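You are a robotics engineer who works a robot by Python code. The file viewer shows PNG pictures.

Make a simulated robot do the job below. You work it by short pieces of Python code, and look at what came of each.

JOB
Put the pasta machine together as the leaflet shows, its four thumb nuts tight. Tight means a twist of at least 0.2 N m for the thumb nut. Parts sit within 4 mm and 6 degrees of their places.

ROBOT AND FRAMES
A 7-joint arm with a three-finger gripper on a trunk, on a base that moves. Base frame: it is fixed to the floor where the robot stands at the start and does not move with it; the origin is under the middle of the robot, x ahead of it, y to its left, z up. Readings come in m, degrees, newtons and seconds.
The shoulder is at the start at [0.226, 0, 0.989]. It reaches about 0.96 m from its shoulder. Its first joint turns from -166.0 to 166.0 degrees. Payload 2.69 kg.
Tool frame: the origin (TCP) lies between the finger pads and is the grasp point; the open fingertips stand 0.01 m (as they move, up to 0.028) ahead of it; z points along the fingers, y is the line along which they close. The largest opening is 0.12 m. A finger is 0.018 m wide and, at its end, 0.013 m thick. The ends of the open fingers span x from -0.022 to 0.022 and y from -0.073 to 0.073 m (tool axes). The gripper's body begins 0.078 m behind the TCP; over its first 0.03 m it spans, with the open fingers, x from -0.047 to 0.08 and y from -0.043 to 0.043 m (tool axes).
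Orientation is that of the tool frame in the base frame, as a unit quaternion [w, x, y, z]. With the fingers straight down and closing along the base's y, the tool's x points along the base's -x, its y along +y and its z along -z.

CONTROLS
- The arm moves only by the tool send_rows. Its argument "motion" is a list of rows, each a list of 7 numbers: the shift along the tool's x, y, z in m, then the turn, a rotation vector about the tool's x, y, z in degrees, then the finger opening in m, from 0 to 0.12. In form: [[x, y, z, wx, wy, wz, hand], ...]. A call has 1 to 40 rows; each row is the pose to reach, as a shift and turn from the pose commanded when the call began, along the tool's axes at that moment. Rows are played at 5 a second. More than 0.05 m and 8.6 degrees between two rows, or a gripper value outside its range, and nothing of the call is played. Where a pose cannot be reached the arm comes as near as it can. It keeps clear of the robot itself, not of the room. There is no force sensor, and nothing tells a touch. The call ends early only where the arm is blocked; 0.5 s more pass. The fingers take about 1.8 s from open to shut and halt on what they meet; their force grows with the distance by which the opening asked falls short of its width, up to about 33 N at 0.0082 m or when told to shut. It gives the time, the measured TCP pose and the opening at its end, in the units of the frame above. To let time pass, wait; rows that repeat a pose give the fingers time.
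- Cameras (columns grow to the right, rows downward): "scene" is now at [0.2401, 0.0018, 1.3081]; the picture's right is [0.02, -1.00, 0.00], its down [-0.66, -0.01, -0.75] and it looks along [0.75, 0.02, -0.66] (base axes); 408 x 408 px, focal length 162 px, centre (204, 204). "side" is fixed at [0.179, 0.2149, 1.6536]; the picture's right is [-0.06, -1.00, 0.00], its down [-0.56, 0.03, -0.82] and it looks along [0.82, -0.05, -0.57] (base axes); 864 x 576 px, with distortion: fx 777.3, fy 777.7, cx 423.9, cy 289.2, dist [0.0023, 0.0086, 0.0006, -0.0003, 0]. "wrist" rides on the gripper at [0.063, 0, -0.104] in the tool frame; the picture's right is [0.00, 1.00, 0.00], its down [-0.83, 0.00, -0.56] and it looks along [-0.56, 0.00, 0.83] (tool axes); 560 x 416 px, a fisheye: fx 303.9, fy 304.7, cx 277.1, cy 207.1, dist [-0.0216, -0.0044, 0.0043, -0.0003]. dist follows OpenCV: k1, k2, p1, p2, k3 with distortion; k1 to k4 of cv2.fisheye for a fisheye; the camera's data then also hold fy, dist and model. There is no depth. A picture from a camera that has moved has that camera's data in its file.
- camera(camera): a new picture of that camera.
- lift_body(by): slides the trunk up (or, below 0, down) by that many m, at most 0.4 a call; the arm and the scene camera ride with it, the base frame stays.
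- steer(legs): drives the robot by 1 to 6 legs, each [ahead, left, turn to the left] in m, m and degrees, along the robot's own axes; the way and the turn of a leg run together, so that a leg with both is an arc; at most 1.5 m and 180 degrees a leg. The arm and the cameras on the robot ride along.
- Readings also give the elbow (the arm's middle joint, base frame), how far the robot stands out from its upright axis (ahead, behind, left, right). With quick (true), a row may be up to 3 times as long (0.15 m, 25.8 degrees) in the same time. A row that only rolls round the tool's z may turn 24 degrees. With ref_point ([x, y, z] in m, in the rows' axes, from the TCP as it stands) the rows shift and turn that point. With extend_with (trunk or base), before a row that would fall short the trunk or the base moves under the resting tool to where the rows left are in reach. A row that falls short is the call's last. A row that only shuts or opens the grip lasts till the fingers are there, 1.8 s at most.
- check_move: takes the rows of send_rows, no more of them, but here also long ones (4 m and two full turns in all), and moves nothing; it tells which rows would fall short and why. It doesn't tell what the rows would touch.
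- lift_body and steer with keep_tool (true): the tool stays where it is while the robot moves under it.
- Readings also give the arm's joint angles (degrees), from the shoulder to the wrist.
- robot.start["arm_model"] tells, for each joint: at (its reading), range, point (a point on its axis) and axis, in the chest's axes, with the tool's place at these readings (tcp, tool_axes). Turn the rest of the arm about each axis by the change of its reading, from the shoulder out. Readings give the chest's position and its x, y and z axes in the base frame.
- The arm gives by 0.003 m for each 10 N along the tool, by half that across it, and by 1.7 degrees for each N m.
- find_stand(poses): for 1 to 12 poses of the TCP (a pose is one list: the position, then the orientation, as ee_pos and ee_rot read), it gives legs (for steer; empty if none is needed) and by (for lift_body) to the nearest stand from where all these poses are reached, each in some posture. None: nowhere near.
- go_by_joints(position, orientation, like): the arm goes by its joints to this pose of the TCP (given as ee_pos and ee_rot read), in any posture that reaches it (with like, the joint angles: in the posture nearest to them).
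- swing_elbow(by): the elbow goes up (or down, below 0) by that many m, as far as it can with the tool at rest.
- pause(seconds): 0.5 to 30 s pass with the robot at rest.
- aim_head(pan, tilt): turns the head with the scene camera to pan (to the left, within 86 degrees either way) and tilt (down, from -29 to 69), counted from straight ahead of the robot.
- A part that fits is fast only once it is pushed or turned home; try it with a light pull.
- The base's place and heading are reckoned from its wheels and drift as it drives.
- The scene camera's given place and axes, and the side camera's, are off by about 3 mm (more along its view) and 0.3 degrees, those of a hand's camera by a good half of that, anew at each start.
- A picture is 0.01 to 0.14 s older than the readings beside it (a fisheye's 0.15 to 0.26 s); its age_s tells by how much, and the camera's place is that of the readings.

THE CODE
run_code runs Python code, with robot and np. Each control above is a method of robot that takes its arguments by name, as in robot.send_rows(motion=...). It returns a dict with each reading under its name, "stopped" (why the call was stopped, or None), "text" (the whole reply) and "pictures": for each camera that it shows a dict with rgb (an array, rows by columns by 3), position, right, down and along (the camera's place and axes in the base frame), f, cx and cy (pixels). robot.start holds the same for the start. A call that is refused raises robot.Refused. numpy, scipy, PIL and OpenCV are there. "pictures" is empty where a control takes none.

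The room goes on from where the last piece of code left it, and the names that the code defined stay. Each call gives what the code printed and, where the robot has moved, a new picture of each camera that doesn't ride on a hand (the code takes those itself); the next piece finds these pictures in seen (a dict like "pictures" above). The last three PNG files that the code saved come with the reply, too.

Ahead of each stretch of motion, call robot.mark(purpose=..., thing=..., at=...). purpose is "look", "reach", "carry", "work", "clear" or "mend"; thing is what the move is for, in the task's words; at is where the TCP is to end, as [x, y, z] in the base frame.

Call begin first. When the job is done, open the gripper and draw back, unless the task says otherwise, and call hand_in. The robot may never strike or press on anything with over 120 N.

Request:
begin()

```text
The code runs in /workdir/runs/start0.
time: 0.0
ee_pos: [0.3417, -0.4138, 0.9924]
ee_rot: [0.0, 0.0, 1.0, 0.001]
gripper_width: 0.1199
joint angles: [19.7, 104.0, 63.9, 105.4, 68.3, 110.2, 47.8]
elbow: [0.5413, -0.146, 1.0929]
trunk travel left (down, up): [-0.566, 0.047]
robot x, y, heading: [0.0022, -0.0054, 0.1]
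stands out: [0.609, 0.306, 0.306, 0.496]
chest position: [0.1254, 0.0001, 0.9885]
chest axes: [[1.0, 0.0, 0.0], [0.0, 1.0, 0.0], [0.0, 0.0, 1.0]]
head pan, tilt: [1.3, 41.3]
at 0 s; pictures: scene, side
```

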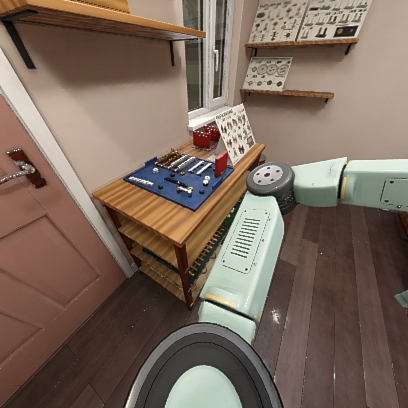

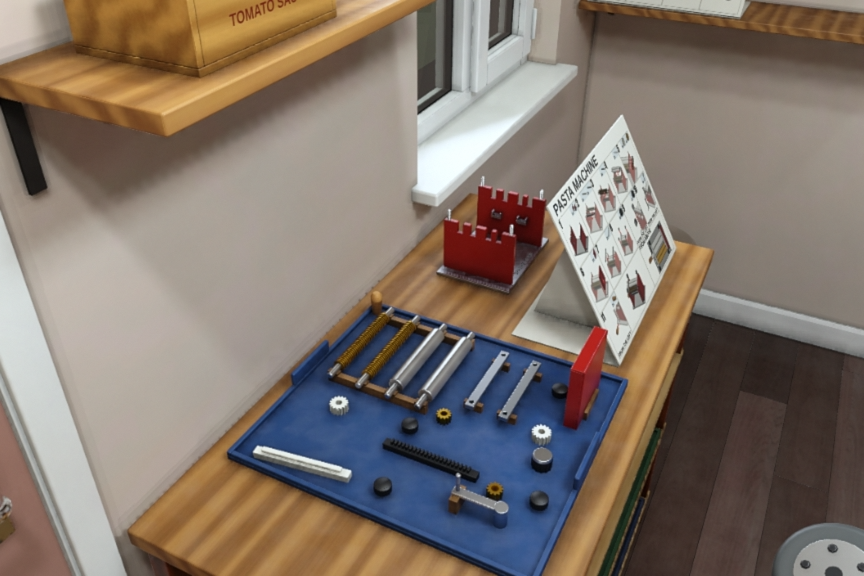

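```python
import json, cv2
from PIL import Image
s=robot.start
for k,v in s.items():
    if k=='pictures':
        for c,p in v.items():
            print(c,{kk:(vv if kk!='rgb' else vv.shape) for kk,vv in p.items()})
    else: print(k,':',v)
p=s['pictures']['side']['rgb']
Image.fromarray(p).crop((520,100,700,380)).resize((900,1400),Image.LANCZOS).save('a.png')
Image.fromarray(p).crop((210,280,650,576)).resize((1540,1036),Image.LANCZOS).save('b.png')
Image.fromarray(p).crop((420,160,570,310)).resize((900,900),Image.LANCZOS).save('c.png')
print([m for m in dir(robot) if not m.startswith('_')])
```

```text
stopped : None
text : time: 0.0
ee_pos: [0.3417, -0.4138, 0.9924]
ee_rot: [0.0, 0.0, 1.0, 0.001]
gripper_width: 0.1199
joint angles: [19.7, 104.0, 63.9, 105.4, 68.3, 110.2, 47.8]
elbow: [0.5413, -0.146, 1.0929]
trunk travel left (down, up): [-0.566, 0.047]
robot x, y, heading: [0.0022, -0.0054, 0.1]
stands out: [0.609, 0.306, 0.306, 0.496]
chest position: [0.1254, 0.0001, 0.9885]
chest axes: [[1.0, 0.0, 0.0], [0.0, 1.0, 0.0], [0.0, 0.0, 1.0]]
head pan, tilt: [1.3, 41.3]
time : 0.0
ee_pos : [0.3417, -0.4138, 0.9924]
ee_rot : [0.0, 0.0, 1.0, 0.001]
gripper_width : 0.1199
joint angles : [19.7, 104.0, 63.9, 105.4, 68.3, 110.2, 47.8]
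elbow : [0.5413, -0.146, 1.0929]
trunk travel left (down, up) : [-0.566, 0.047]
robot x, y, heading : [0.0022, -0.0054, 0.1]
stands out : [0.609, 0.306, 0.306, 0.496]
chest position : [0.1254, 0.0001, 0.9885]
chest axes : [[1.0, 0.0, 0.0], [0.0, 1.0, 0.0], [0.0, 0.0, 1.0]]
head pan, tilt : [1.3, 41.3]
scene {'position': array([0.2401, 0.0018, 1.3081]), 'right': array([ 0.0221, -0.9998,  0.    ]), 'down': array([-0.6604, -0.0146, -0.7507]), 'along': array([ 0.7505,  0.0166, -0.6606]), 'f': 162.2, 'cx': 204.0, 'cy': 204.0, 'age_s': 0.05, 'rgb': (408, 408, 3)}
wrist {'position': array([ 0.278 , -0.4141,  1.097 ]), 'right': array([-0.004,  1.   , -0.   ]), 'down': array([0.8308, 0.0033, 0.5565]), 'along': array([ 0.5565,  0.0022, -0.8308]), 'f': 303.9, 'cx': 277.1, 'cy': 207.1, 'fy': 304.7, 'dist': array([-0.0216, -0.0044,  0.0043, -0.0003]), 'model': 'fisheye', 'age_s': 0.201, 'rgb': (416, 560, 3)}
side {'position': array([0.179 , 0.2149, 1.6536]), 'right': array([-0.058 , -0.9983,  0.    ]), 'down': array([-0.5643,  0.0328, -0.8249]), 'along': array([ 0.8235, -0.0479, -0.5652]), 'f': 777.3, 'cx': 423.9, 'cy': 289.2, 'fy': 777.7, 'dist': array([ 0.0023,  0.0086,  0.0006, -0.0003,  0.    ]), 'model': 'radial', 'age_s': 0.051, 'rgb': (576, 864, 3)}
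arm_model : {'at': [19.66, 104.02, 63.94, 105.41, 68.31, 110.25, 47.76], 'range': [[-164.0, 164.0], [-66.0, 124.0], [-147.0, 147.0], [2.0, 147.0], [-164.0, 164.0], [-115.0, 115.0], [-172.0, 172.0]], 'point': [[0.1, 0.0, 0.1], [0.1, 0.0, 0.0], [0.1987, -0.0353, 0.0262], [0.4147, -0.1461, 0.1022], [0.3693, -0.2448, 0.1544], [0.2149, -0.4147, 0.2392], [0.2149, -0.4148, 0.1692]], 'axis': [[0.0, 0.0, -1.0], [-0.3365, -0.9417, 0.0], [0.9136, -0.3264, 0.2423], [0.0571, -0.4869, -0.8716], [-0.6308, -0.6943, 0.3465], [0.7401, -0.6725, 0.0001], [-0.0002, -0.0004, -1.0]], 'slides': [False, False, False, False, False, False, False], 'tcp': [0.2149, -0.4148, 0.0038], 'tool_axes': [[-1.0, 0.0002, 0.0002], [0.0002, 1.0, -0.0004], [-0.0002, -0.0004, -1.0]]}
['Refused', 'start']
at 0 s; pictures: a.png, b.png, c.png
```

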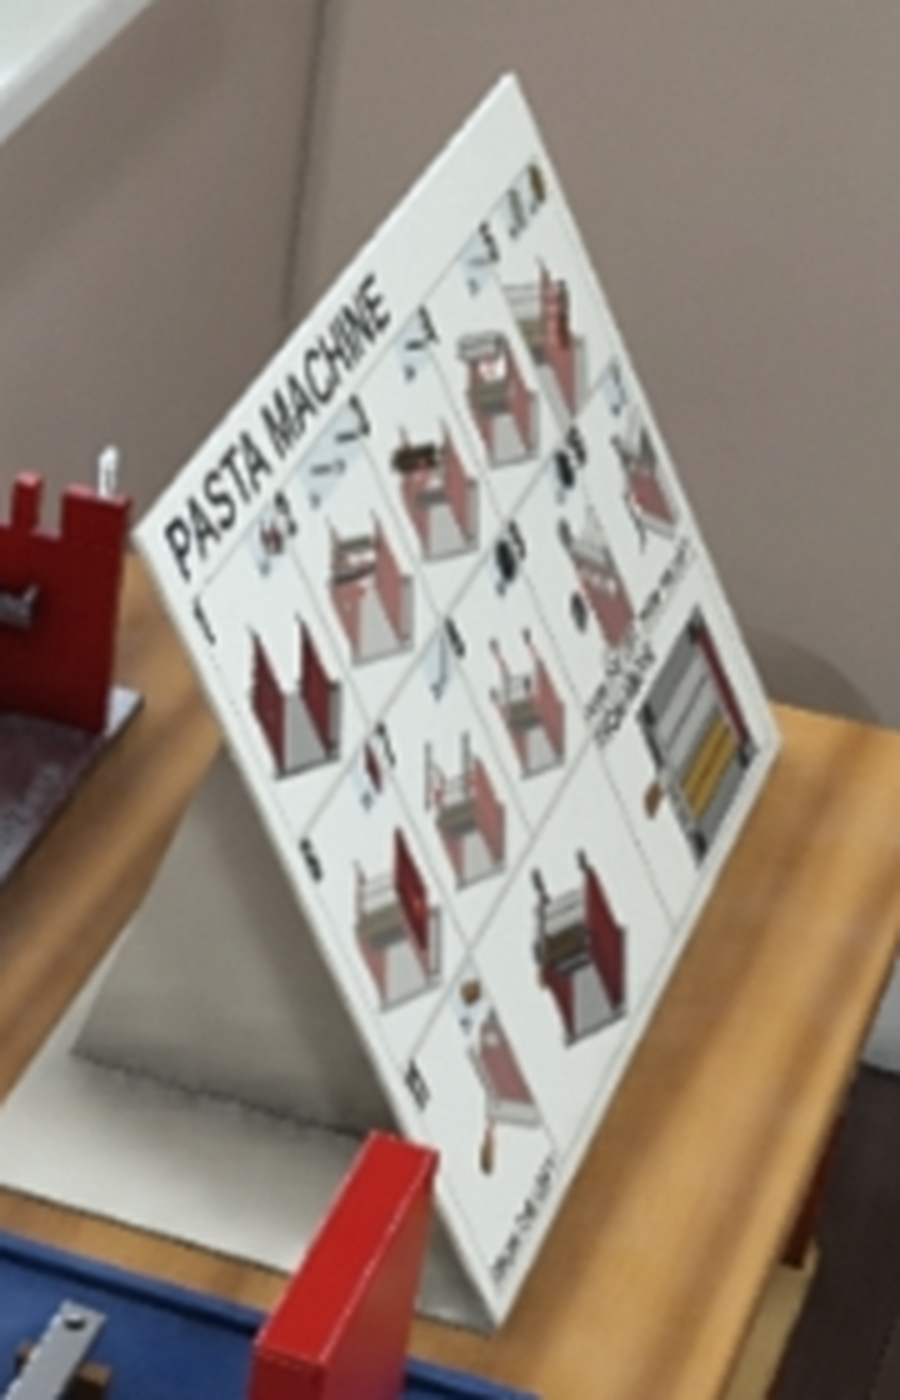

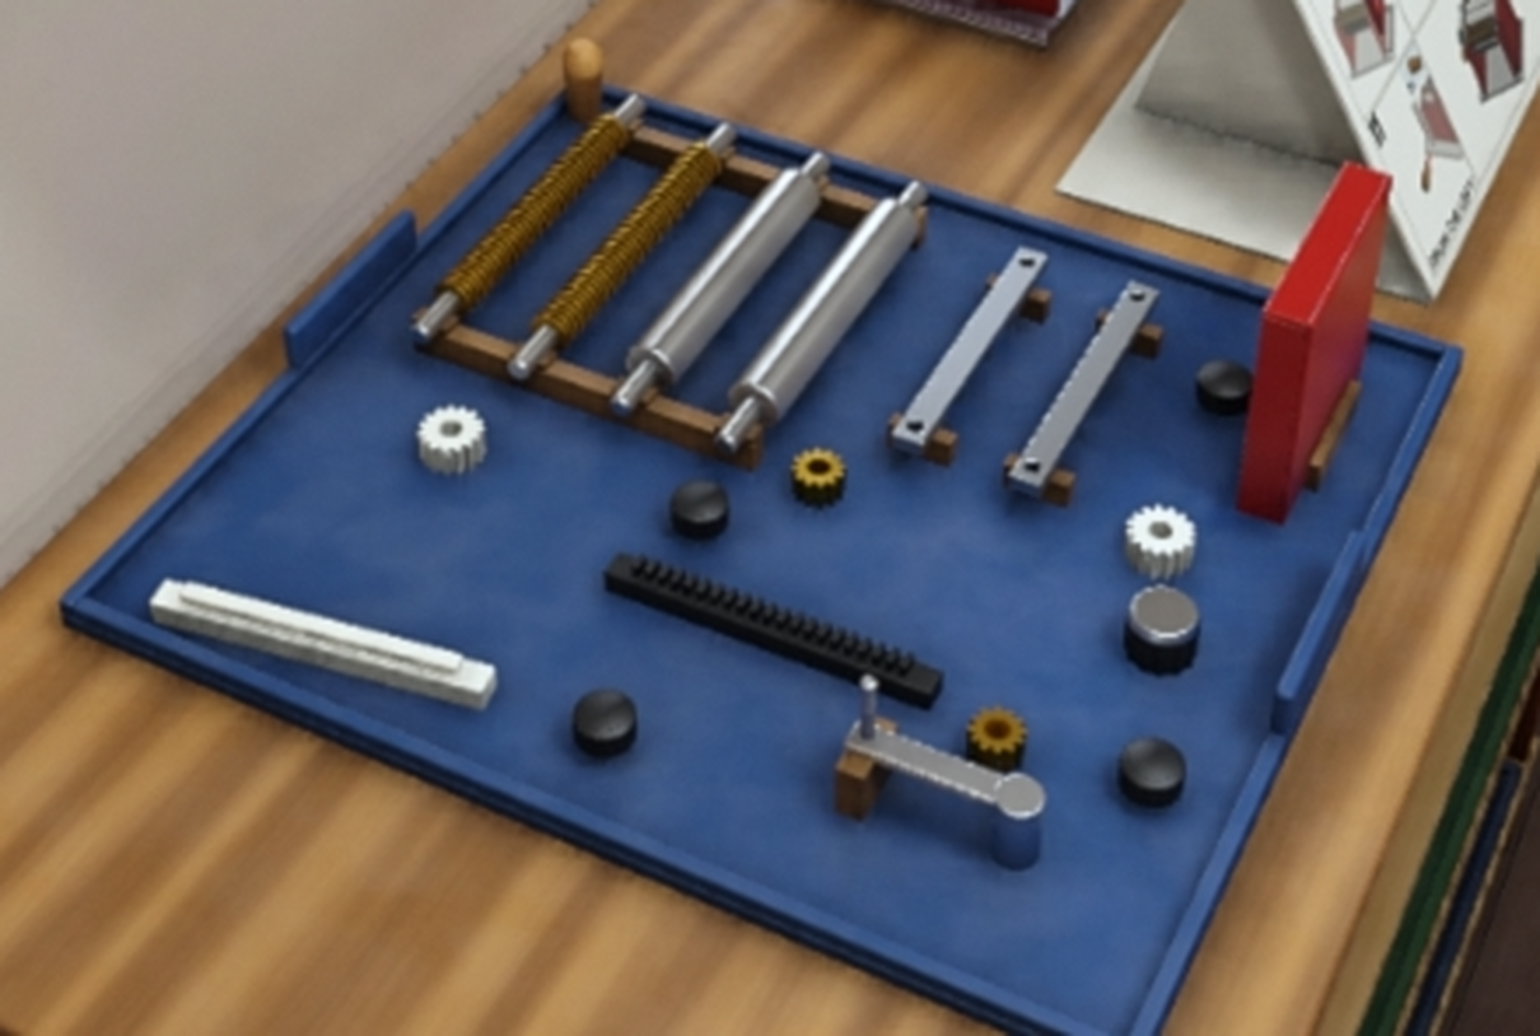

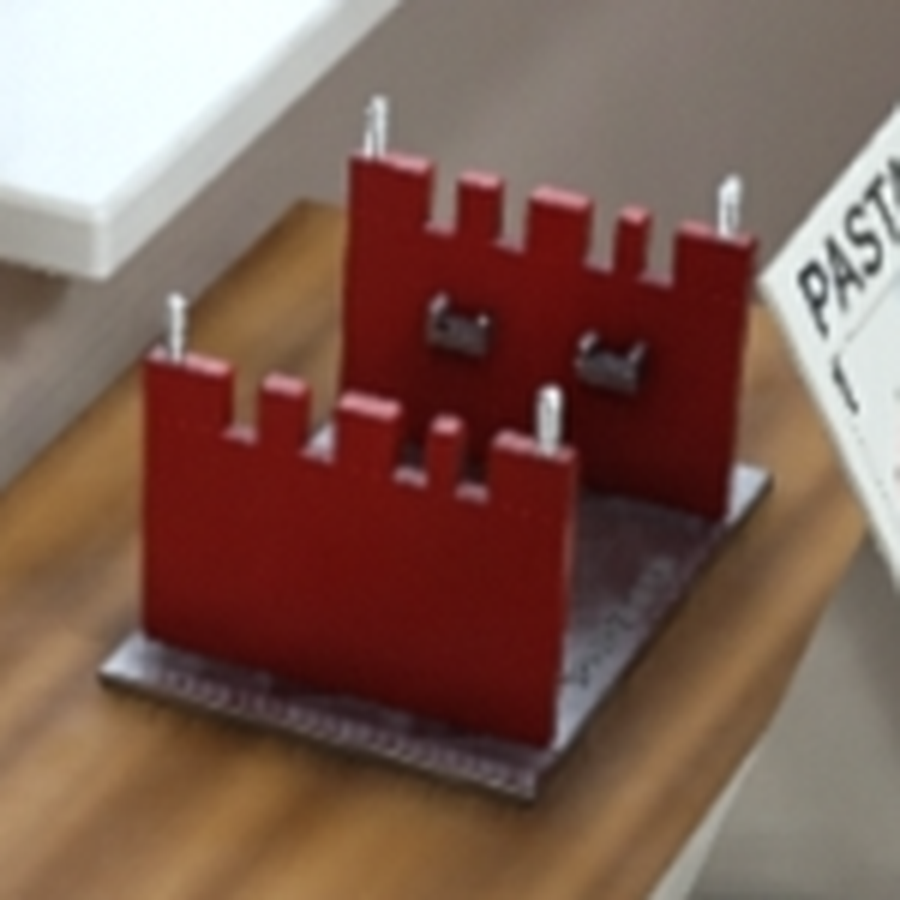

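```python
from scipy.spatial.transform import Rotation as Rot
from PIL import ImageDraw
np.set_printoptions(precision=4,suppress=True,linewidth=160)
def camR(p): return np.array([p['right'],p['down'],p['along']],float)  # rows
def _ortho(R):
    u,_,vt=np.linalg.svd(R); return u@vt
def ray(p,uv):
    uv=np.array(uv,float).reshape(-1,1,2)
    K=np.array([[p['f'],0,p['cx']],[0,p.get('fy',p['f']),p['cy']],[0,0,1.]])
    m=p.get('model')
    if m=='fisheye': n=cv2.fisheye.undistortPoints(uv,K,np.array(p['dist'],float))
    elif m=='radial': n=cv2.undistortPoints(uv,K,np.array(p['dist'],float))
    else: n=cv2.undistortPoints(uv,K,None)
    n=n.reshape(-1,2); d=np.c_[n,np.ones(len(n))]@_ortho(camR(p))
    d/=np.linalg.norm(d,axis=1)[:,None]
    return d[0] if len(d)==1 else d
def proj(p,X):
    X=np.array(X,float); one=X.ndim==1; X=X.reshape(-1,3)
    c=(X-p['position'])@_ortho(camR(p)).T
    m=p.get('model'); fy=p.get('fy',p['f'])
    if m=='fisheye':
        r=np.hypot(c[:,0],c[:,1]); th=np.arctan2(r,c[:,2]); k=p['dist']
        td=th*(1+k[0]*th**2+k[1]*th**4+k[2]*th**6+k[3]*th**8); r=np.maximum(r,1e-12)
        u=np.c_[p['cx']+p['f']*td*c[:,0]/r,p['cy']+fy*td*c[:,1]/r]
    else:
        x=c[:,0]/c[:,2];y=c[:,1]/c[:,2]
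        if m=='radial':
            k1,k2,p1,p2,k3=p['dist']; r2=x*x+y*y; g=1+k1*r2+k2*r2**2+k3*r2**3
            x,y=x*g+2*p1*x*y+p2*(r2+2*x*x),y*g+p1*(r2+2*y*y)+2*p2*x*y
        u=np.c_[p['cx']+p['f']*x,p['cy']+fy*y]
    return u[0] if one else u
def onz(p,uv,z):
    d=ray(p,uv); o=np.array(p['position'])
    if d.ndim==1: return o+d*(z-o[2])/d[2]
    return o+d*((z-o[2])/d[:,2])[:,None]
def tri(obs):
    A=np.zeros((3,3));b=np.zeros(3)
    for p,uv in obs:
        d=ray(p,uv);M=np.eye(3)-np.outer(d,d);A+=M;b+=M@np.array(p['position'])
    X=np.linalg.solve(A,b)
    return X,[np.round(proj(p,X)-uv,1).tolist() for p,uv in obs]
def zoom(p,box,sc,name,grid=20,pts=None):
    rgb=p['rgb'] if isinstance(p,dict) else p
    x0,y0,x1,y1=[int(v) for v in box]
    im=Image.fromarray(rgb).crop((x0,y0,x1,y1)).resize((int((x1-x0)*sc),int((y1-y0)*sc)),Image.BICUBIC)
    d=ImageDraw.Draw(im)
    if grid:
        for x in range((x0//grid+1)*grid,x1,grid):
            X=(x-x0+.5)*sc; d.line([(X,0),(X,8)],fill=(255,255,0)); d.text((X+2,8),str(x),fill=(255,255,0))
        for y in range((y0//grid+1)*grid,y1,grid):
            Y=(y-y0+.5)*sc; d.line([(0,Y),(8,Y)],fill=(255,255,0)); d.text((10,Y-4),str(y),fill=(255,255,0))
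    if pts is not None:
        for u,v in np.array(pts).reshape(-1,2):
            X=(u-x0+.5)*sc;Y=(v-y0+.5)*sc; d.ellipse([X-2,Y-2,X+2,Y+2],fill=(0,255,0))
    im.save(name); return im
S0=s['pictures']['side'];C0=s['pictures']['scene']
zoom(C0,(80,90,290,320),6,'a.png')
zoom(s['pictures']['wrist'],(0,0,560,416),2,'b.png')
```

```text
at 0 s; pictures: a.png, b.png
```

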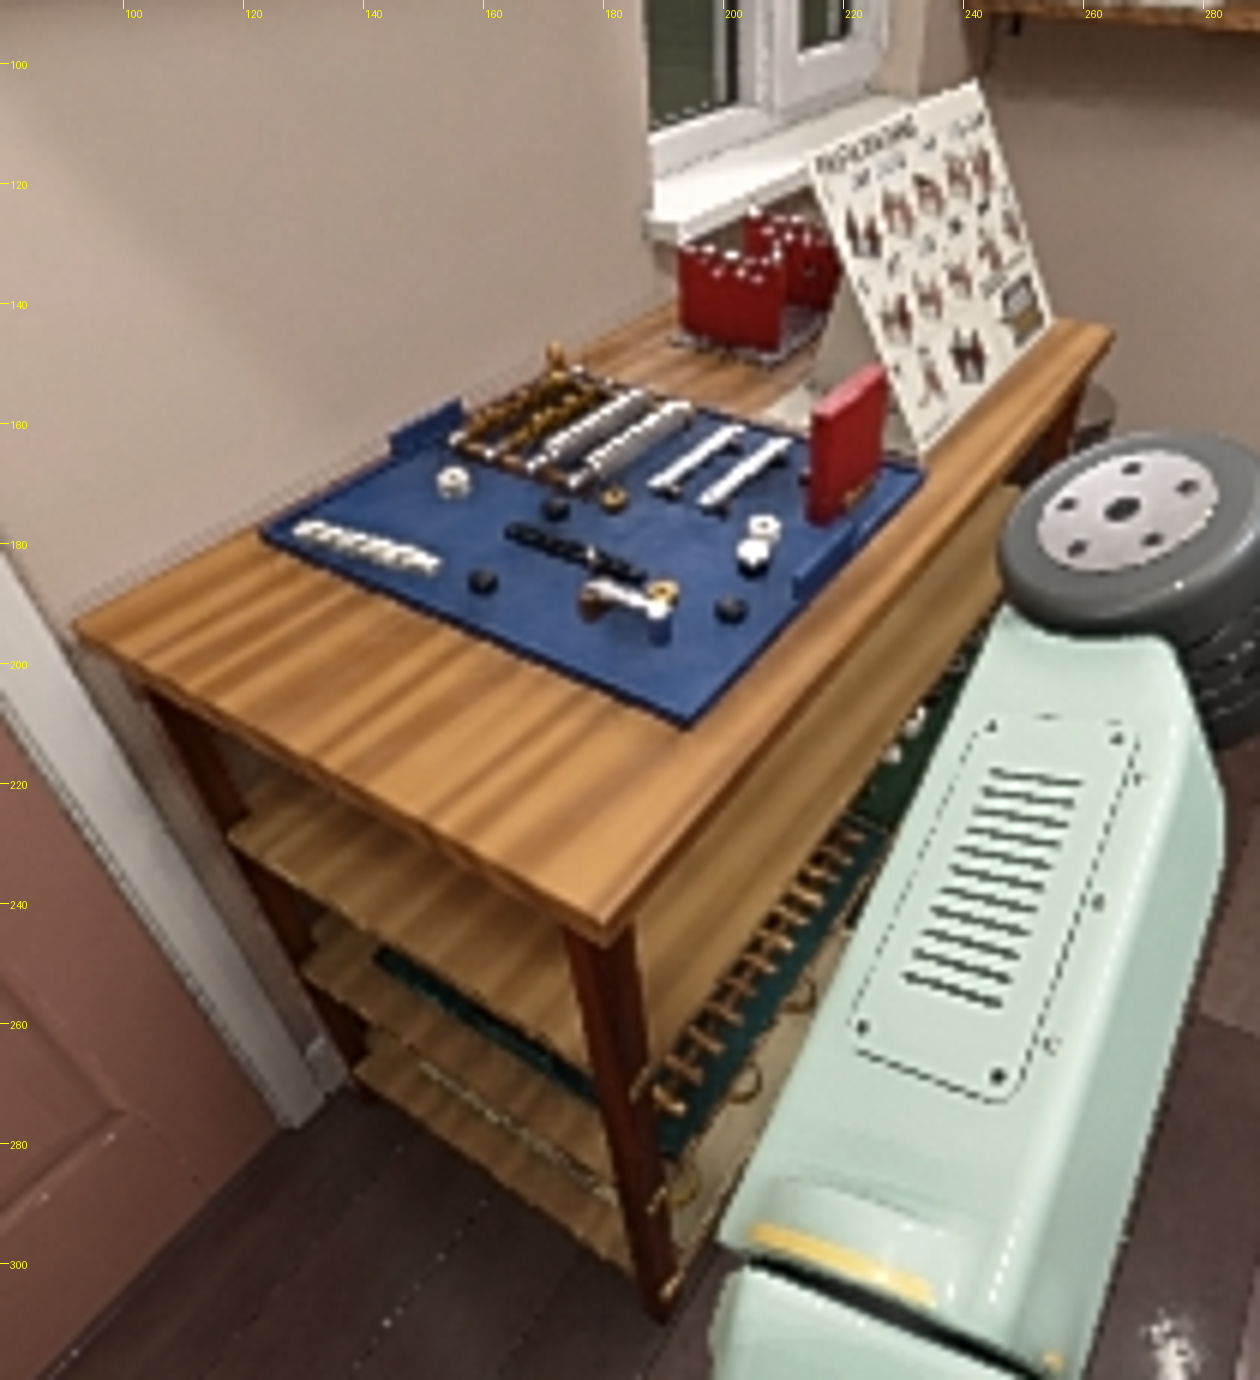

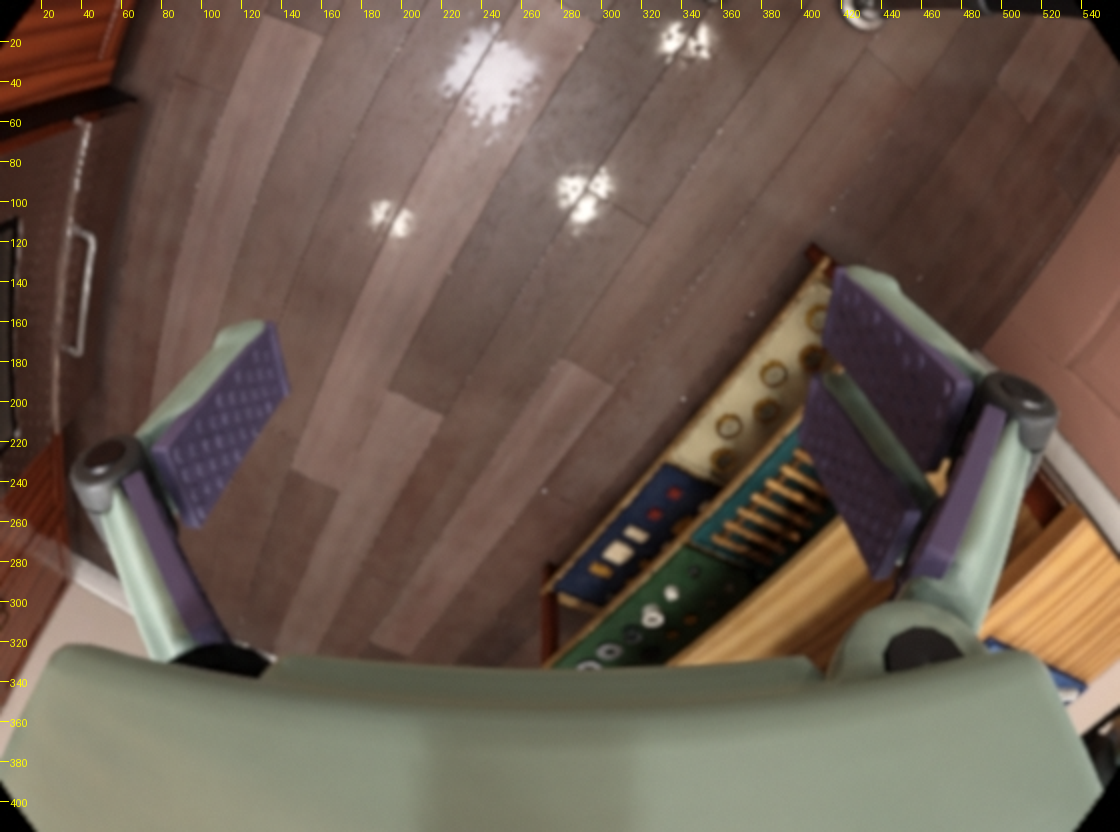

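```python
pairs={'bench_backleft':((128,532),(91.5,193.5)),
'bench_frontright':((713,250),(264.8,144.3)),
'tray_bl':((228,452),(122.5,178.0)),
'tray_fr':((627,380),(233.2,167.5)),
'leaf_top_l':((547,206),(213.3,116.5)),
'leaf_top_r':((622,114.5),(242,102.7)),
'leaf_bot_l':((619,365),(232.6,164.3)),
'leaf_bot_r':((676,248),(254.5,142.5)),
'whitegear':((339,402),(154.5,168.8)),
'nut':((382.5,484),(159.5,185.7)),
'nut2':((539,498),(201,190.3)),
'frame_nl':((444.5,219),(192.3,130.8)),
'grip_top':((376,291),(171.7,146.3)),
}
for k,(a,b) in pairs.items(): print(k,*tri([(S0,a),(C0,b)]))
```

```text
bench_backleft [0.8492 0.5575 0.8298] [[-0.4, 0.6], [0.1, -0.1]]
bench_frontright [ 1.4667 -0.4338  0.8397] [[-2.1, 0.9], [0.6, -0.3]]
tray_bl [0.963  0.4455 0.848 ] [[-0.9, 1.3], [0.3, -0.3]]
tray_fr [ 1.0677 -0.1475  0.8596] [[-1.8, 1.2], [0.5, -0.3]]
leaf_top_l [ 1.2172 -0.0305  1.085 ] [[-2.3, 1.5], [0.6, -0.5]]
leaf_top_r [ 1.549  -0.2352  1.0953] [[-1.9, 1.1], [0.5, -0.3]]
leaf_bot_l [ 1.1072 -0.1473  0.8577] [[-0.9, 0.6], [0.2, -0.2]]
leaf_bot_r [ 1.4432 -0.347   0.8615] [[-2.1, 1.0], [0.6, -0.3]]
whitegear [1.042  0.293  0.8606] [[-1.3, 1.5], [0.4, -0.4]]
nut [0.8842 0.2301 0.8571] [[-1.0, 1.3], [0.3, -0.3]]
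nut2 [0.8471 0.0278 0.8598] [[-0.9, 1.0], [0.3, -0.3]]
frame_nl [1.4372 0.107  0.9431] [[-1.9, 1.6], [0.5, -0.4]]
grip_top [1.288  0.2354 0.8897] [[-1.2, 1.1], [0.3, -0.3]]
at 0 s; pictures: none, as the robot has not moved
```

```python
zt=0.838
for k,uv in {'front-left':(180,243),'back-left':(91.5,193.5),'front-right':(264.8,144.3),'tray fl':(193.5,209.5)}.items(): print(k,onz(C0,uv,zt))
for k,uv in {'back-left':(128,532),'front-right':(713,250),'back-right':(470.5,194),'front edge':(588,575),'tray bl':(228,456),'tray fr':(627,384),'tray br':(374,306),'frame base nl':(437,273),'frame base nr':(509,293),'frame base fr':(548.5,241)}.items(): print(k,onz(S0,uv,zt))
W0=s['pictures']['wrist']
print('floor')
for k,uv in {'cab corner':(66,49),'cab2':(35,290),'wall':(130,324),'leg':(406,122),'leg2':(273,283),'thing':(430,10)}.items(): print(k,onz(W0,uv,0))
for k,uv in {'wall1':(280,204),'wall2':(345,205),'red':(398,213),'green':(395,297),'leg':(190,309),'door':(128,277)}.items(): print(k,onz(C0,uv,0))
for k,uv in {'wall1':(695,312),'wall2':(863,357)}.items(): print(k,onz(S0,uv,0))
zoom(C0,(0,0,408,408),3,'a.png')
```

```text
front-left [0.569  0.0918 0.838 ]
back-left [0.8377 0.5479 0.838 ]
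front-right [ 1.4657 -0.4298  0.838 ]
tray fl [0.7381 0.0572 0.838 ]
back-left [0.8434 0.5538 0.838 ]
front-right [ 1.4726 -0.4406  0.838 ]
back-right [1.7411 0.0186 0.838 ]
front edge [ 0.7467 -0.0167  0.838 ]
tray bl [0.9674 0.4463 0.838 ]
tray fr [ 1.0851 -0.1584  0.838 ]
tray br [1.3191 0.2386 0.838 ]
frame base nl [1.4206 0.1176 0.838 ]
frame base nr [ 1.3458 -0.0101  0.838 ]
frame base fr [ 1.5263 -0.1182  0.838 ]
floor
cab corner [ 0.2388 -1.279   0.    ]
cab2 [ 1.809  -2.3263  0.    ]
wall [ 2.029 -1.468  0.   ]
leg [0.6048 0.0995 0.    ]
leg2 [ 1.5011 -0.4312  0.    ]
thing [0.1386 0.1489 0.    ]
wall1 [ 1.7468 -0.8929  0.    ]
wall2 [ 1.7457 -1.6747  0.    ]
red [ 1.6191 -2.1961  0.    ]
green [ 0.7171 -1.3998  0.    ]
leg [0.6064 0.1084 0.    ]
door [0.8204 0.6286 0.    ]
wall1 [ 2.3866 -0.8935  0.    ]
wall2 [ 2.1049 -1.3644  0.    ]
at 0 s; pictures: a.png
```

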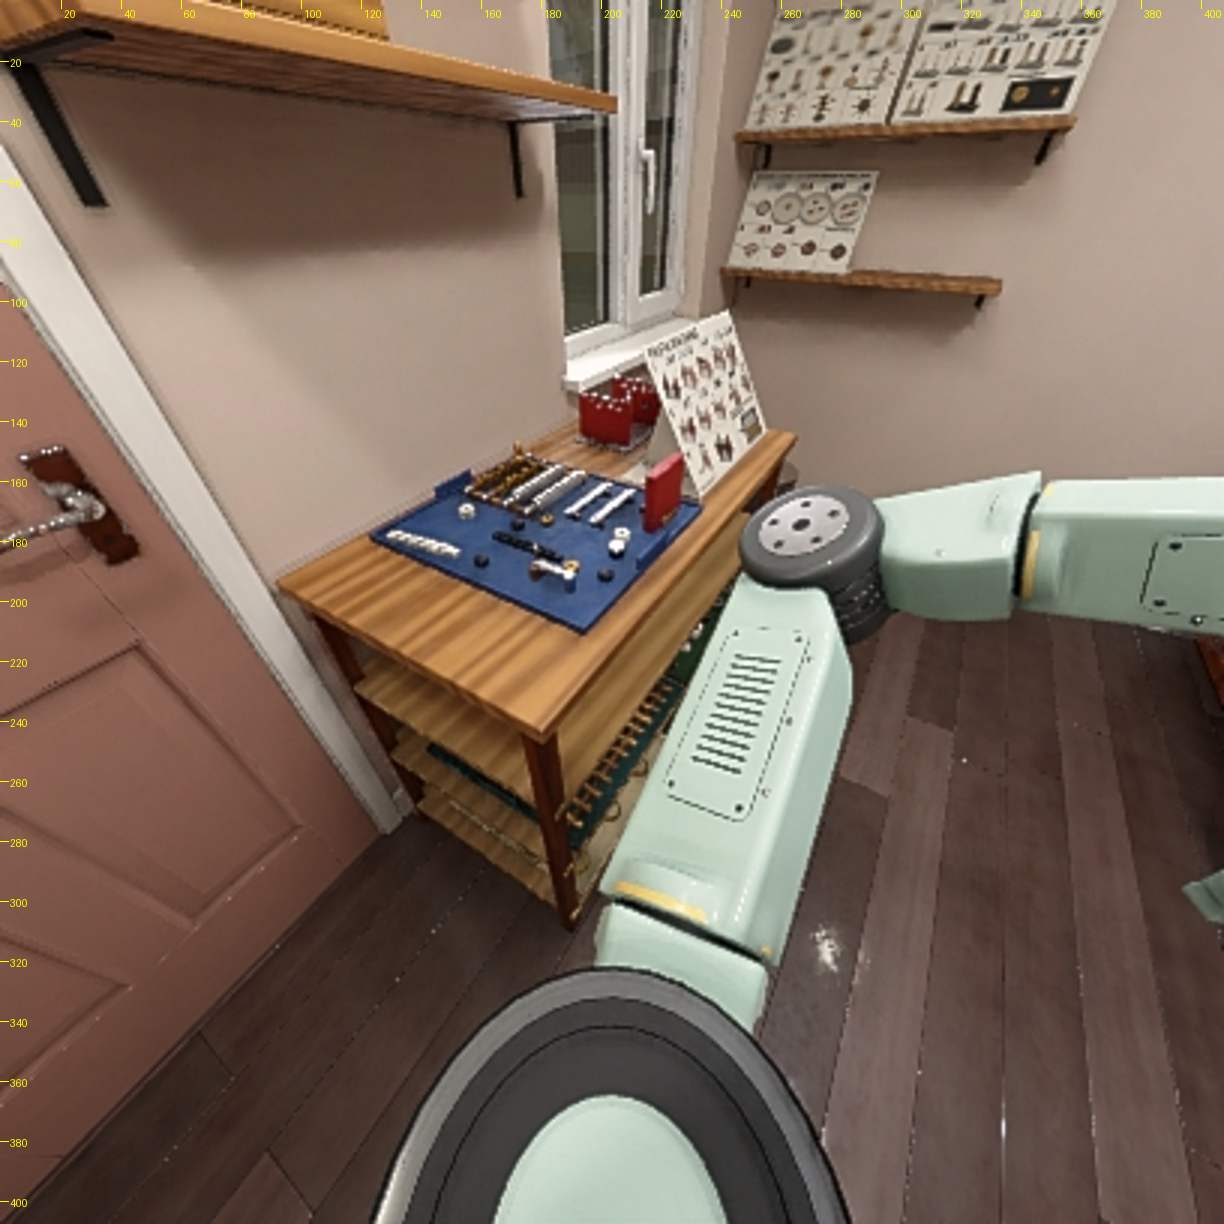

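```python
def grab(cam,n=1):
    ps=[robot.camera(camera=cam)['pictures'][cam] for _ in range(n)]
    p=dict(ps[-1])
    if n>1:
        p['f32']=np.mean([q['rgb'].astype(np.float32) for q in ps],0); p['rgb']=np.clip(p['f32']+.5,0,255).astype(np.uint8)
    return p
SA=grab('side',8)
src=np.float32([(546.5,206),(622,114),(676.3,248),(619.5,365.5)])
Hm=cv2.getPerspectiveTransform(src,np.float32([(0,0),(1400,0),(1400,1000),(0,1000)]))
Image.fromarray(cv2.warpPerspective(SA['rgb'],Hm,(1400,1000),flags=cv2.INTER_CUBIC)).save('a.png')
Image.fromarray(SA['rgb']).resize((1728,1152),Image.BICUBIC).save('b.png')
BO=np.array([0.569,0.090,0]); ba=np.radians(-30.4)
BR=np.array([[np.cos(ba),-np.sin(ba),0],[np.sin(ba),np.cos(ba),0],[0,0,1]])
def B2W(x): return np.array(x,float)@BR.T+BO
def W2B(x): return (np.array(x,float)-BO)@BR
for k,(a,b) in {'sill1':((413,186),(187,125.5)),'sill2':((436,196),(191,127)),'shelf':((165,115),(0,0))}.items():
    if b!=(0,0):
        X,e=tri([(S0,a),(C0,b)]);print(k,W2B(X),e)
for k,(a,b) in pairs.items(): print(k,W2B(tri([(S0,a),(C0,b)])[0]))
print(W2B([0,0,0]),W2B([0.2388,-1.279,0]),W2B([1.809,-2.3263,0]),W2B([2.3866,-0.8935,0]),W2B(S0['position']))
```

```text
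sill1 [0.842  0.5743 0.9368] [[-2.1, 1.7], [0.5, -0.5]]
sill2 [0.8013 0.5047 0.9479] [[-3.2, 2.6], [0.8, -0.7]]
bench_backleft [0.0051 0.545  0.8298]
bench_frontright [1.0393 0.0025 0.8397]
tray_bl [0.1599 0.5061 0.848 ]
tray_fr [0.5503 0.0475 0.8596]
leaf_top_l [0.6201 0.2241 1.085 ]
leaf_top_r [1.0098 0.2154 1.0953]
leaf_bot_l [0.5843 0.0677 0.8577]
leaf_bot_r [0.9752 0.0655 0.8615]
whitegear [0.3053 0.4144 0.8606]
nut [0.201  0.2804 0.8571]
nut2 [0.2713 0.0871 0.8598]
frame_nl [0.7402 0.454  0.9431]
grip_top [0.5466 0.4893 0.8897]
[-0.4452 -0.3656  0.    ] [ 0.408  -1.3479  0.    ] [ 2.2922 -1.4566  0.    ] [2.0654 0.0715 0.    ] [-0.3996 -0.0896  1.6536]
at 0 s; pictures: a.png, b.png
```

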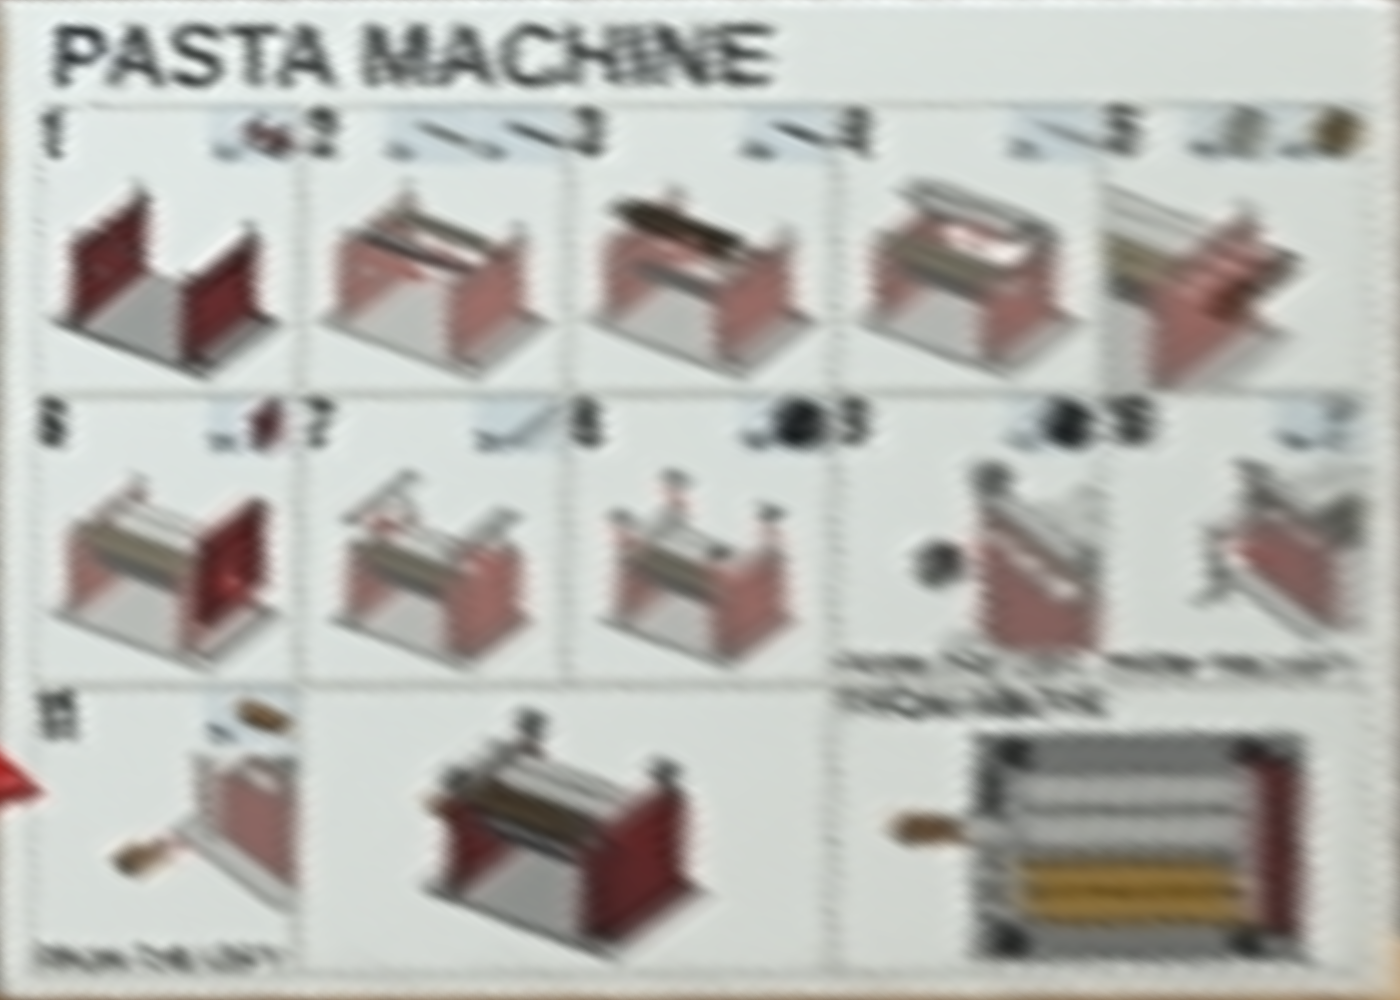

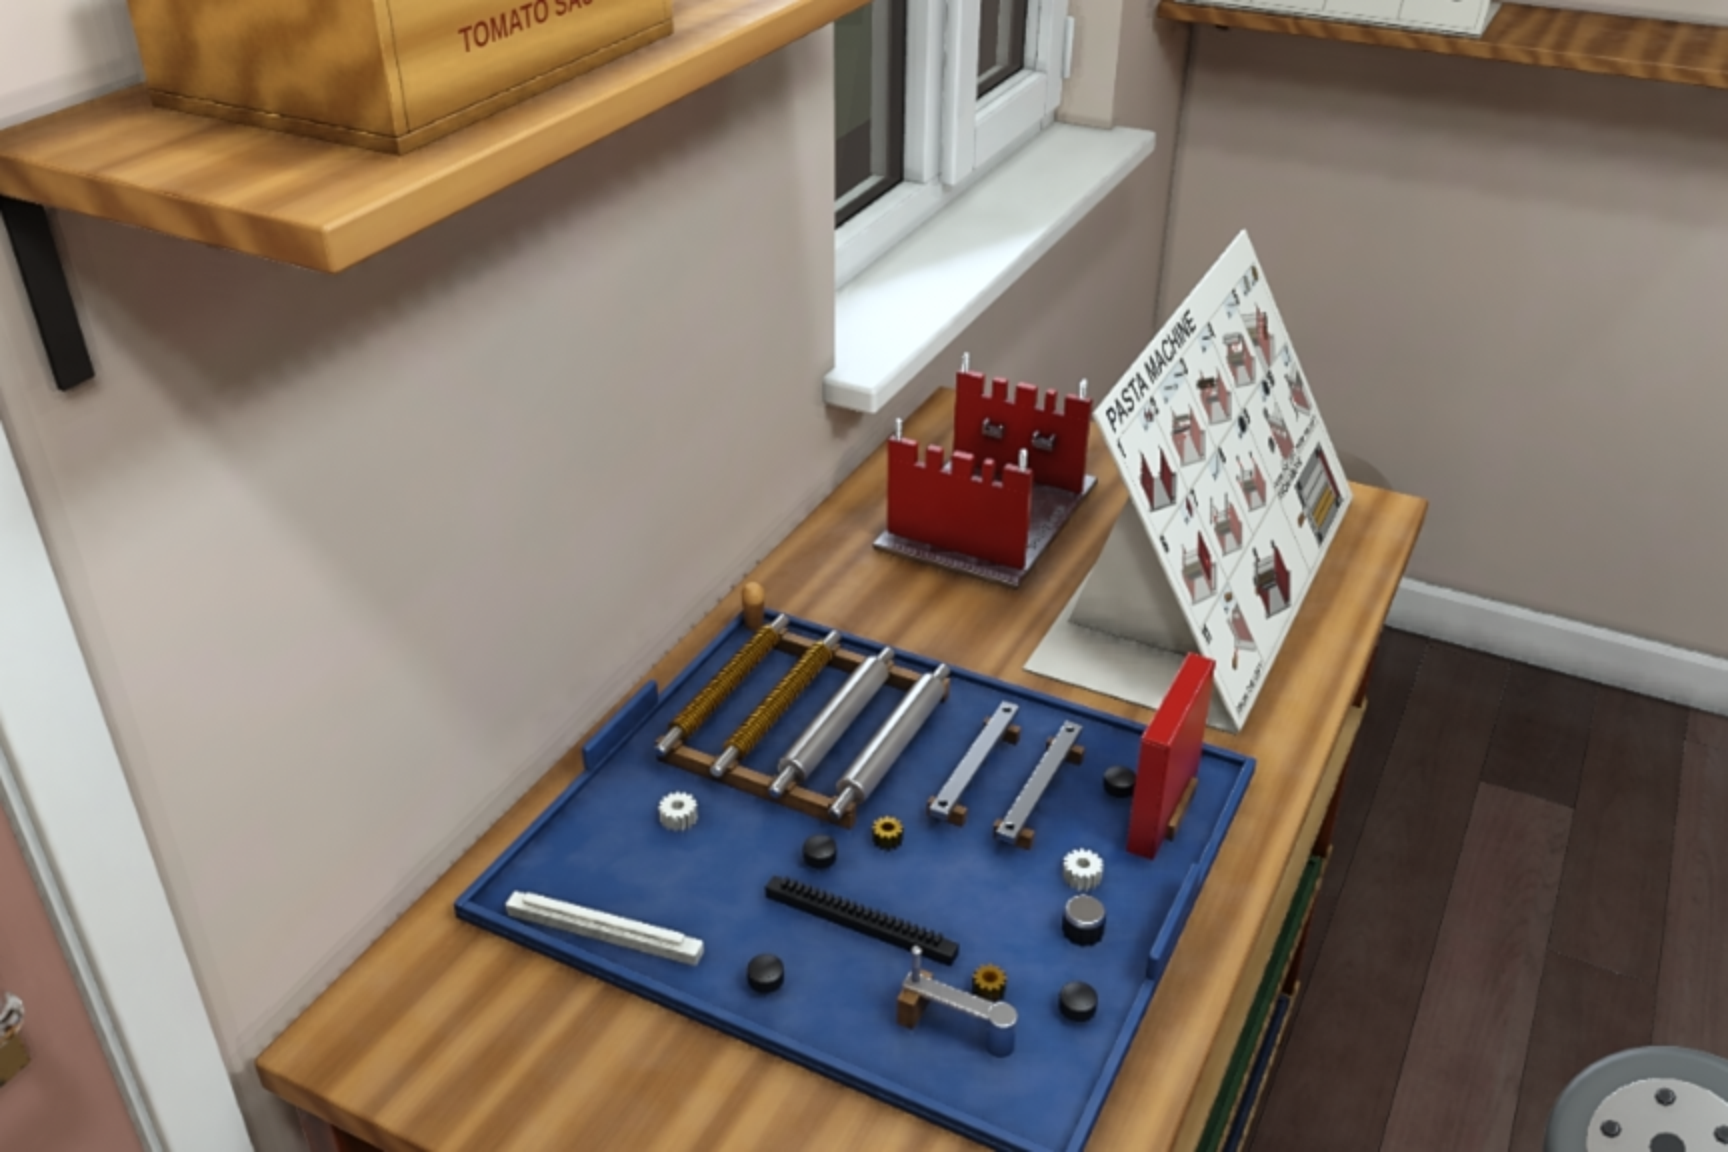

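```python
from scipy.optimize import least_squares
AM=s['arm_model']; Q0=np.array(AM['at']); QR=np.array(AM['range']); PT=np.array(AM['point']); AX=np.array(AM['axis']); AX/=np.linalg.norm(AX,axis=1)[:,None]
T0=np.array(AM['tcp']); R0=_ortho(np.array(AM['tool_axes']).T)
def _rod(a,t):
    K=np.array([[0,-a[2],a[1]],[a[2],0,-a[0]],[-a[1],a[0],0]]); return np.eye(3)+np.sin(t)*K+(1-np.cos(t))*K@K
def fk(q):
    R=np.eye(3);t=np.zeros(3);pts=[];axs=[]
    for i in range(7):
        pts.append(R@PT[i]+t);axs.append(R@AX[i])
        Ri=_rod(AX[i],np.radians(q[i]-Q0[i])); t=R@(PT[i]-Ri@PT[i])+t; R=R@Ri
    return R@T0+t,R@R0,np.array(pts),np.array(axs)
print(fk(np.zeros(7)))
def q2R(q): return Rot.from_quat([q[1],q[2],q[3],q[0]]).as_matrix()
def R2q(R):
    x=Rot.from_matrix(R).as_quat(); return [float(x[3]),float(x[0]),float(x[1]),float(x[2])]
def Rz(a): return Rot.from_euler('z',a,degrees=True).as_matrix()
def Rx(a): return Rot.from_euler('x',a,degrees=True).as_matrix()
def Ry(a): return Rot.from_euler('y',a,degrees=True).as_matrix()
def frame(z,x):
    z=np.array(z,float);z/=np.linalg.norm(z);x=np.array(x,float);x=x-z*(x@z);x/=np.linalg.norm(x);return np.c_[x,np.cross(z,x),z]
r=robot.find_stand(poses=[list(B2W([0.3,0.41,0.86]))+R2q(BR@frame([0,0,-1],[0,-1,0])),list(B2W([0.9,0.45,0.97]))+R2q(BR@frame([0,0,-1],[0,-1,0]))])
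print(r['text'])
r=robot.check_move(motion=[[0,0,-0.1,0,0,0,0.12]]);print(r)
```

```text
(array([ 0.1   , -0.    , -0.9554]), array([[-1.    , -0.0001,  0.    ],
       [-0.0001,  1.    ,  0.    ],
       [-0.    ,  0.    , -1.    ]]), array([[ 0.1   ,  0.    ,  0.1   ],
       [ 0.1   ,  0.    ,  0.    ],
       [ 0.1   , -0.    , -0.108 ],
       [ 0.1353, -0.0001, -0.36  ],
       [ 0.1   , -0.0001, -0.4752],
       [ 0.1   , -0.    , -0.72  ],
       [ 0.1   , -0.0001, -0.79  ]]), array([[ 0.    ,  0.    , -1.    ],
       [-0.0001, -1.    ,  0.    ],
       [ 0.0001,  0.0001, -1.    ],
       [-0.0001, -1.    ,  0.    ],
       [ 0.0001, -0.0001, -1.    ],
       [-0.0001, -1.    , -0.    ],
       [ 0.    ,  0.    , -1.    ]]))
legs: [[0.975, -0.525, 0.0], [0.0, 0.0, 60.0]]
by: 0.0
{'stopped': None, 'text': 'every row is in reach', 'every row is in reach': '', 'pictures': {}}
at 0 s; pictures: scene, side
```

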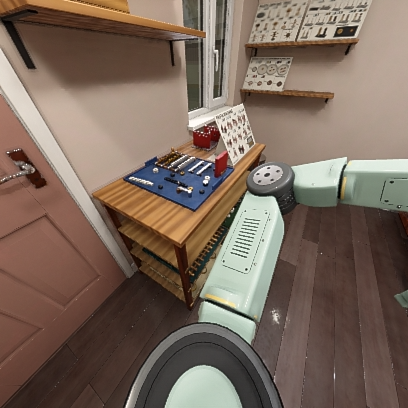

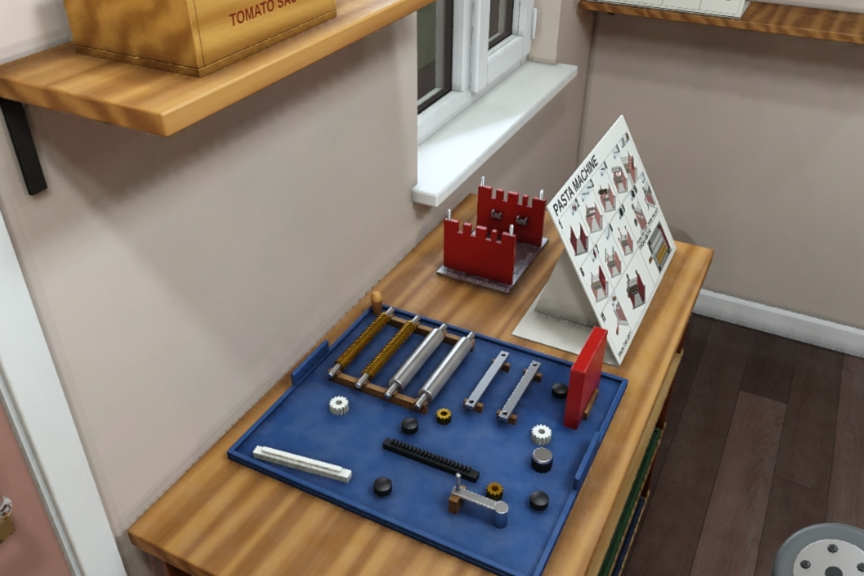

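```python
def base_of(r): return np.array(r['robot x, y, heading'])
def twist(cur,tgt):
    th=np.radians(tgt[2]-cur[2]); d=(Rz(cur[2]).T@np.r_[np.array(tgt[:2])-cur[:2],0])[:2]
    if abs(th)<1e-6: return [d[0],d[1],0.]
    V=np.array([[np.sin(th),-(1-np.cos(th))],[1-np.cos(th),np.sin(th)]])/th
    v=np.linalg.solve(V,d); return [float(v[0]),float(v[1]),float(np.degrees(th))]
standA=np.r_[B2W([0.72,-0.56,0])[:2],59.6]
tw=np.array(twist(np.array([0,0,0.]),standA)); print(standA,tw)
robot.mark(purpose='look',thing='leaflet',at=list(map(float,B2W([0.78,-0.05,1.1]))))
r=robot.steer(legs=[list(map(float,tw*0.4))]); print(r['text'])
```

```text
[ 0.9066 -0.7574 59.6   ] [ 0.4295 -1.1593 59.6   ]
time: 4.3
ee_pos: [0.7368, -0.6682, 0.993]
ee_rot: [0.0, -0.203, 0.979, 0.0]
gripper_width: 0.1199
joint angles: [19.7, 104.0, 63.9, 105.4, 68.3, 110.3, 47.8]
elbow: [0.8129, -0.3407, 1.0894]
trunk travel left (down, up): [-0.566, 0.047]
robot x, y, heading: [0.2603, -0.4181, 23.2]
stands out: [0.609, 0.306, 0.306, 0.496]
chest position: [0.3743, -0.3735, 0.9883]
chest axes: [[0.9177, 0.3974, 0.0], [-0.3974, 0.9177, -0.0004], [-0.0001, 0.0004, 1.0]]
head pan, tilt: [1.3, 41.3]
at 4 s; pictures: scene, side
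```

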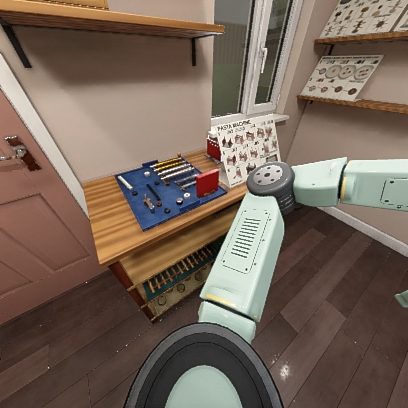

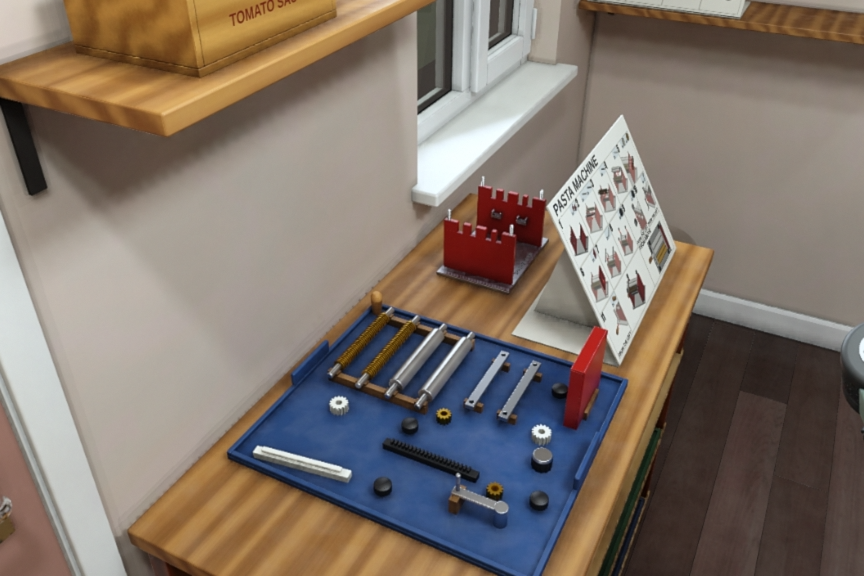

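```python
C1=grab('scene',6)
tw=twist(base_of(r),standA)
r=robot.steer(legs=[tw]); print(r['text'])
C2=grab('scene',6)
zoom(C1,(70,100,300,280),6,'a.png')
zoom(C2,(40,60,330,260),5,'b.png')
```

```text
time: 10.1
ee_pos: [1.4316, -0.6826, 0.9929]
ee_rot: [0.0, -0.493, 0.87, 0.0]
gripper_width: 0.1199
joint angles: [19.7, 104.0, 63.9, 105.4, 68.3, 110.3, 47.8]
elbow: [1.3036, -0.3746, 1.0901]
trunk travel left (down, up): [-0.566, 0.047]
robot x, y, heading: [0.8979, -0.7641, 59.2]
stands out: [0.609, 0.306, 0.306, 0.496]
chest position: [0.9656, -0.6548, 0.9884]
chest axes: [[0.5121, 0.8589, 0.0002], [-0.8589, 0.5121, -0.0001], [-0.0002, -0.0001, 1.0]]
head pan, tilt: [1.3, 41.3]
at 10 s; pictures: scene, side, a.png, b.png
```

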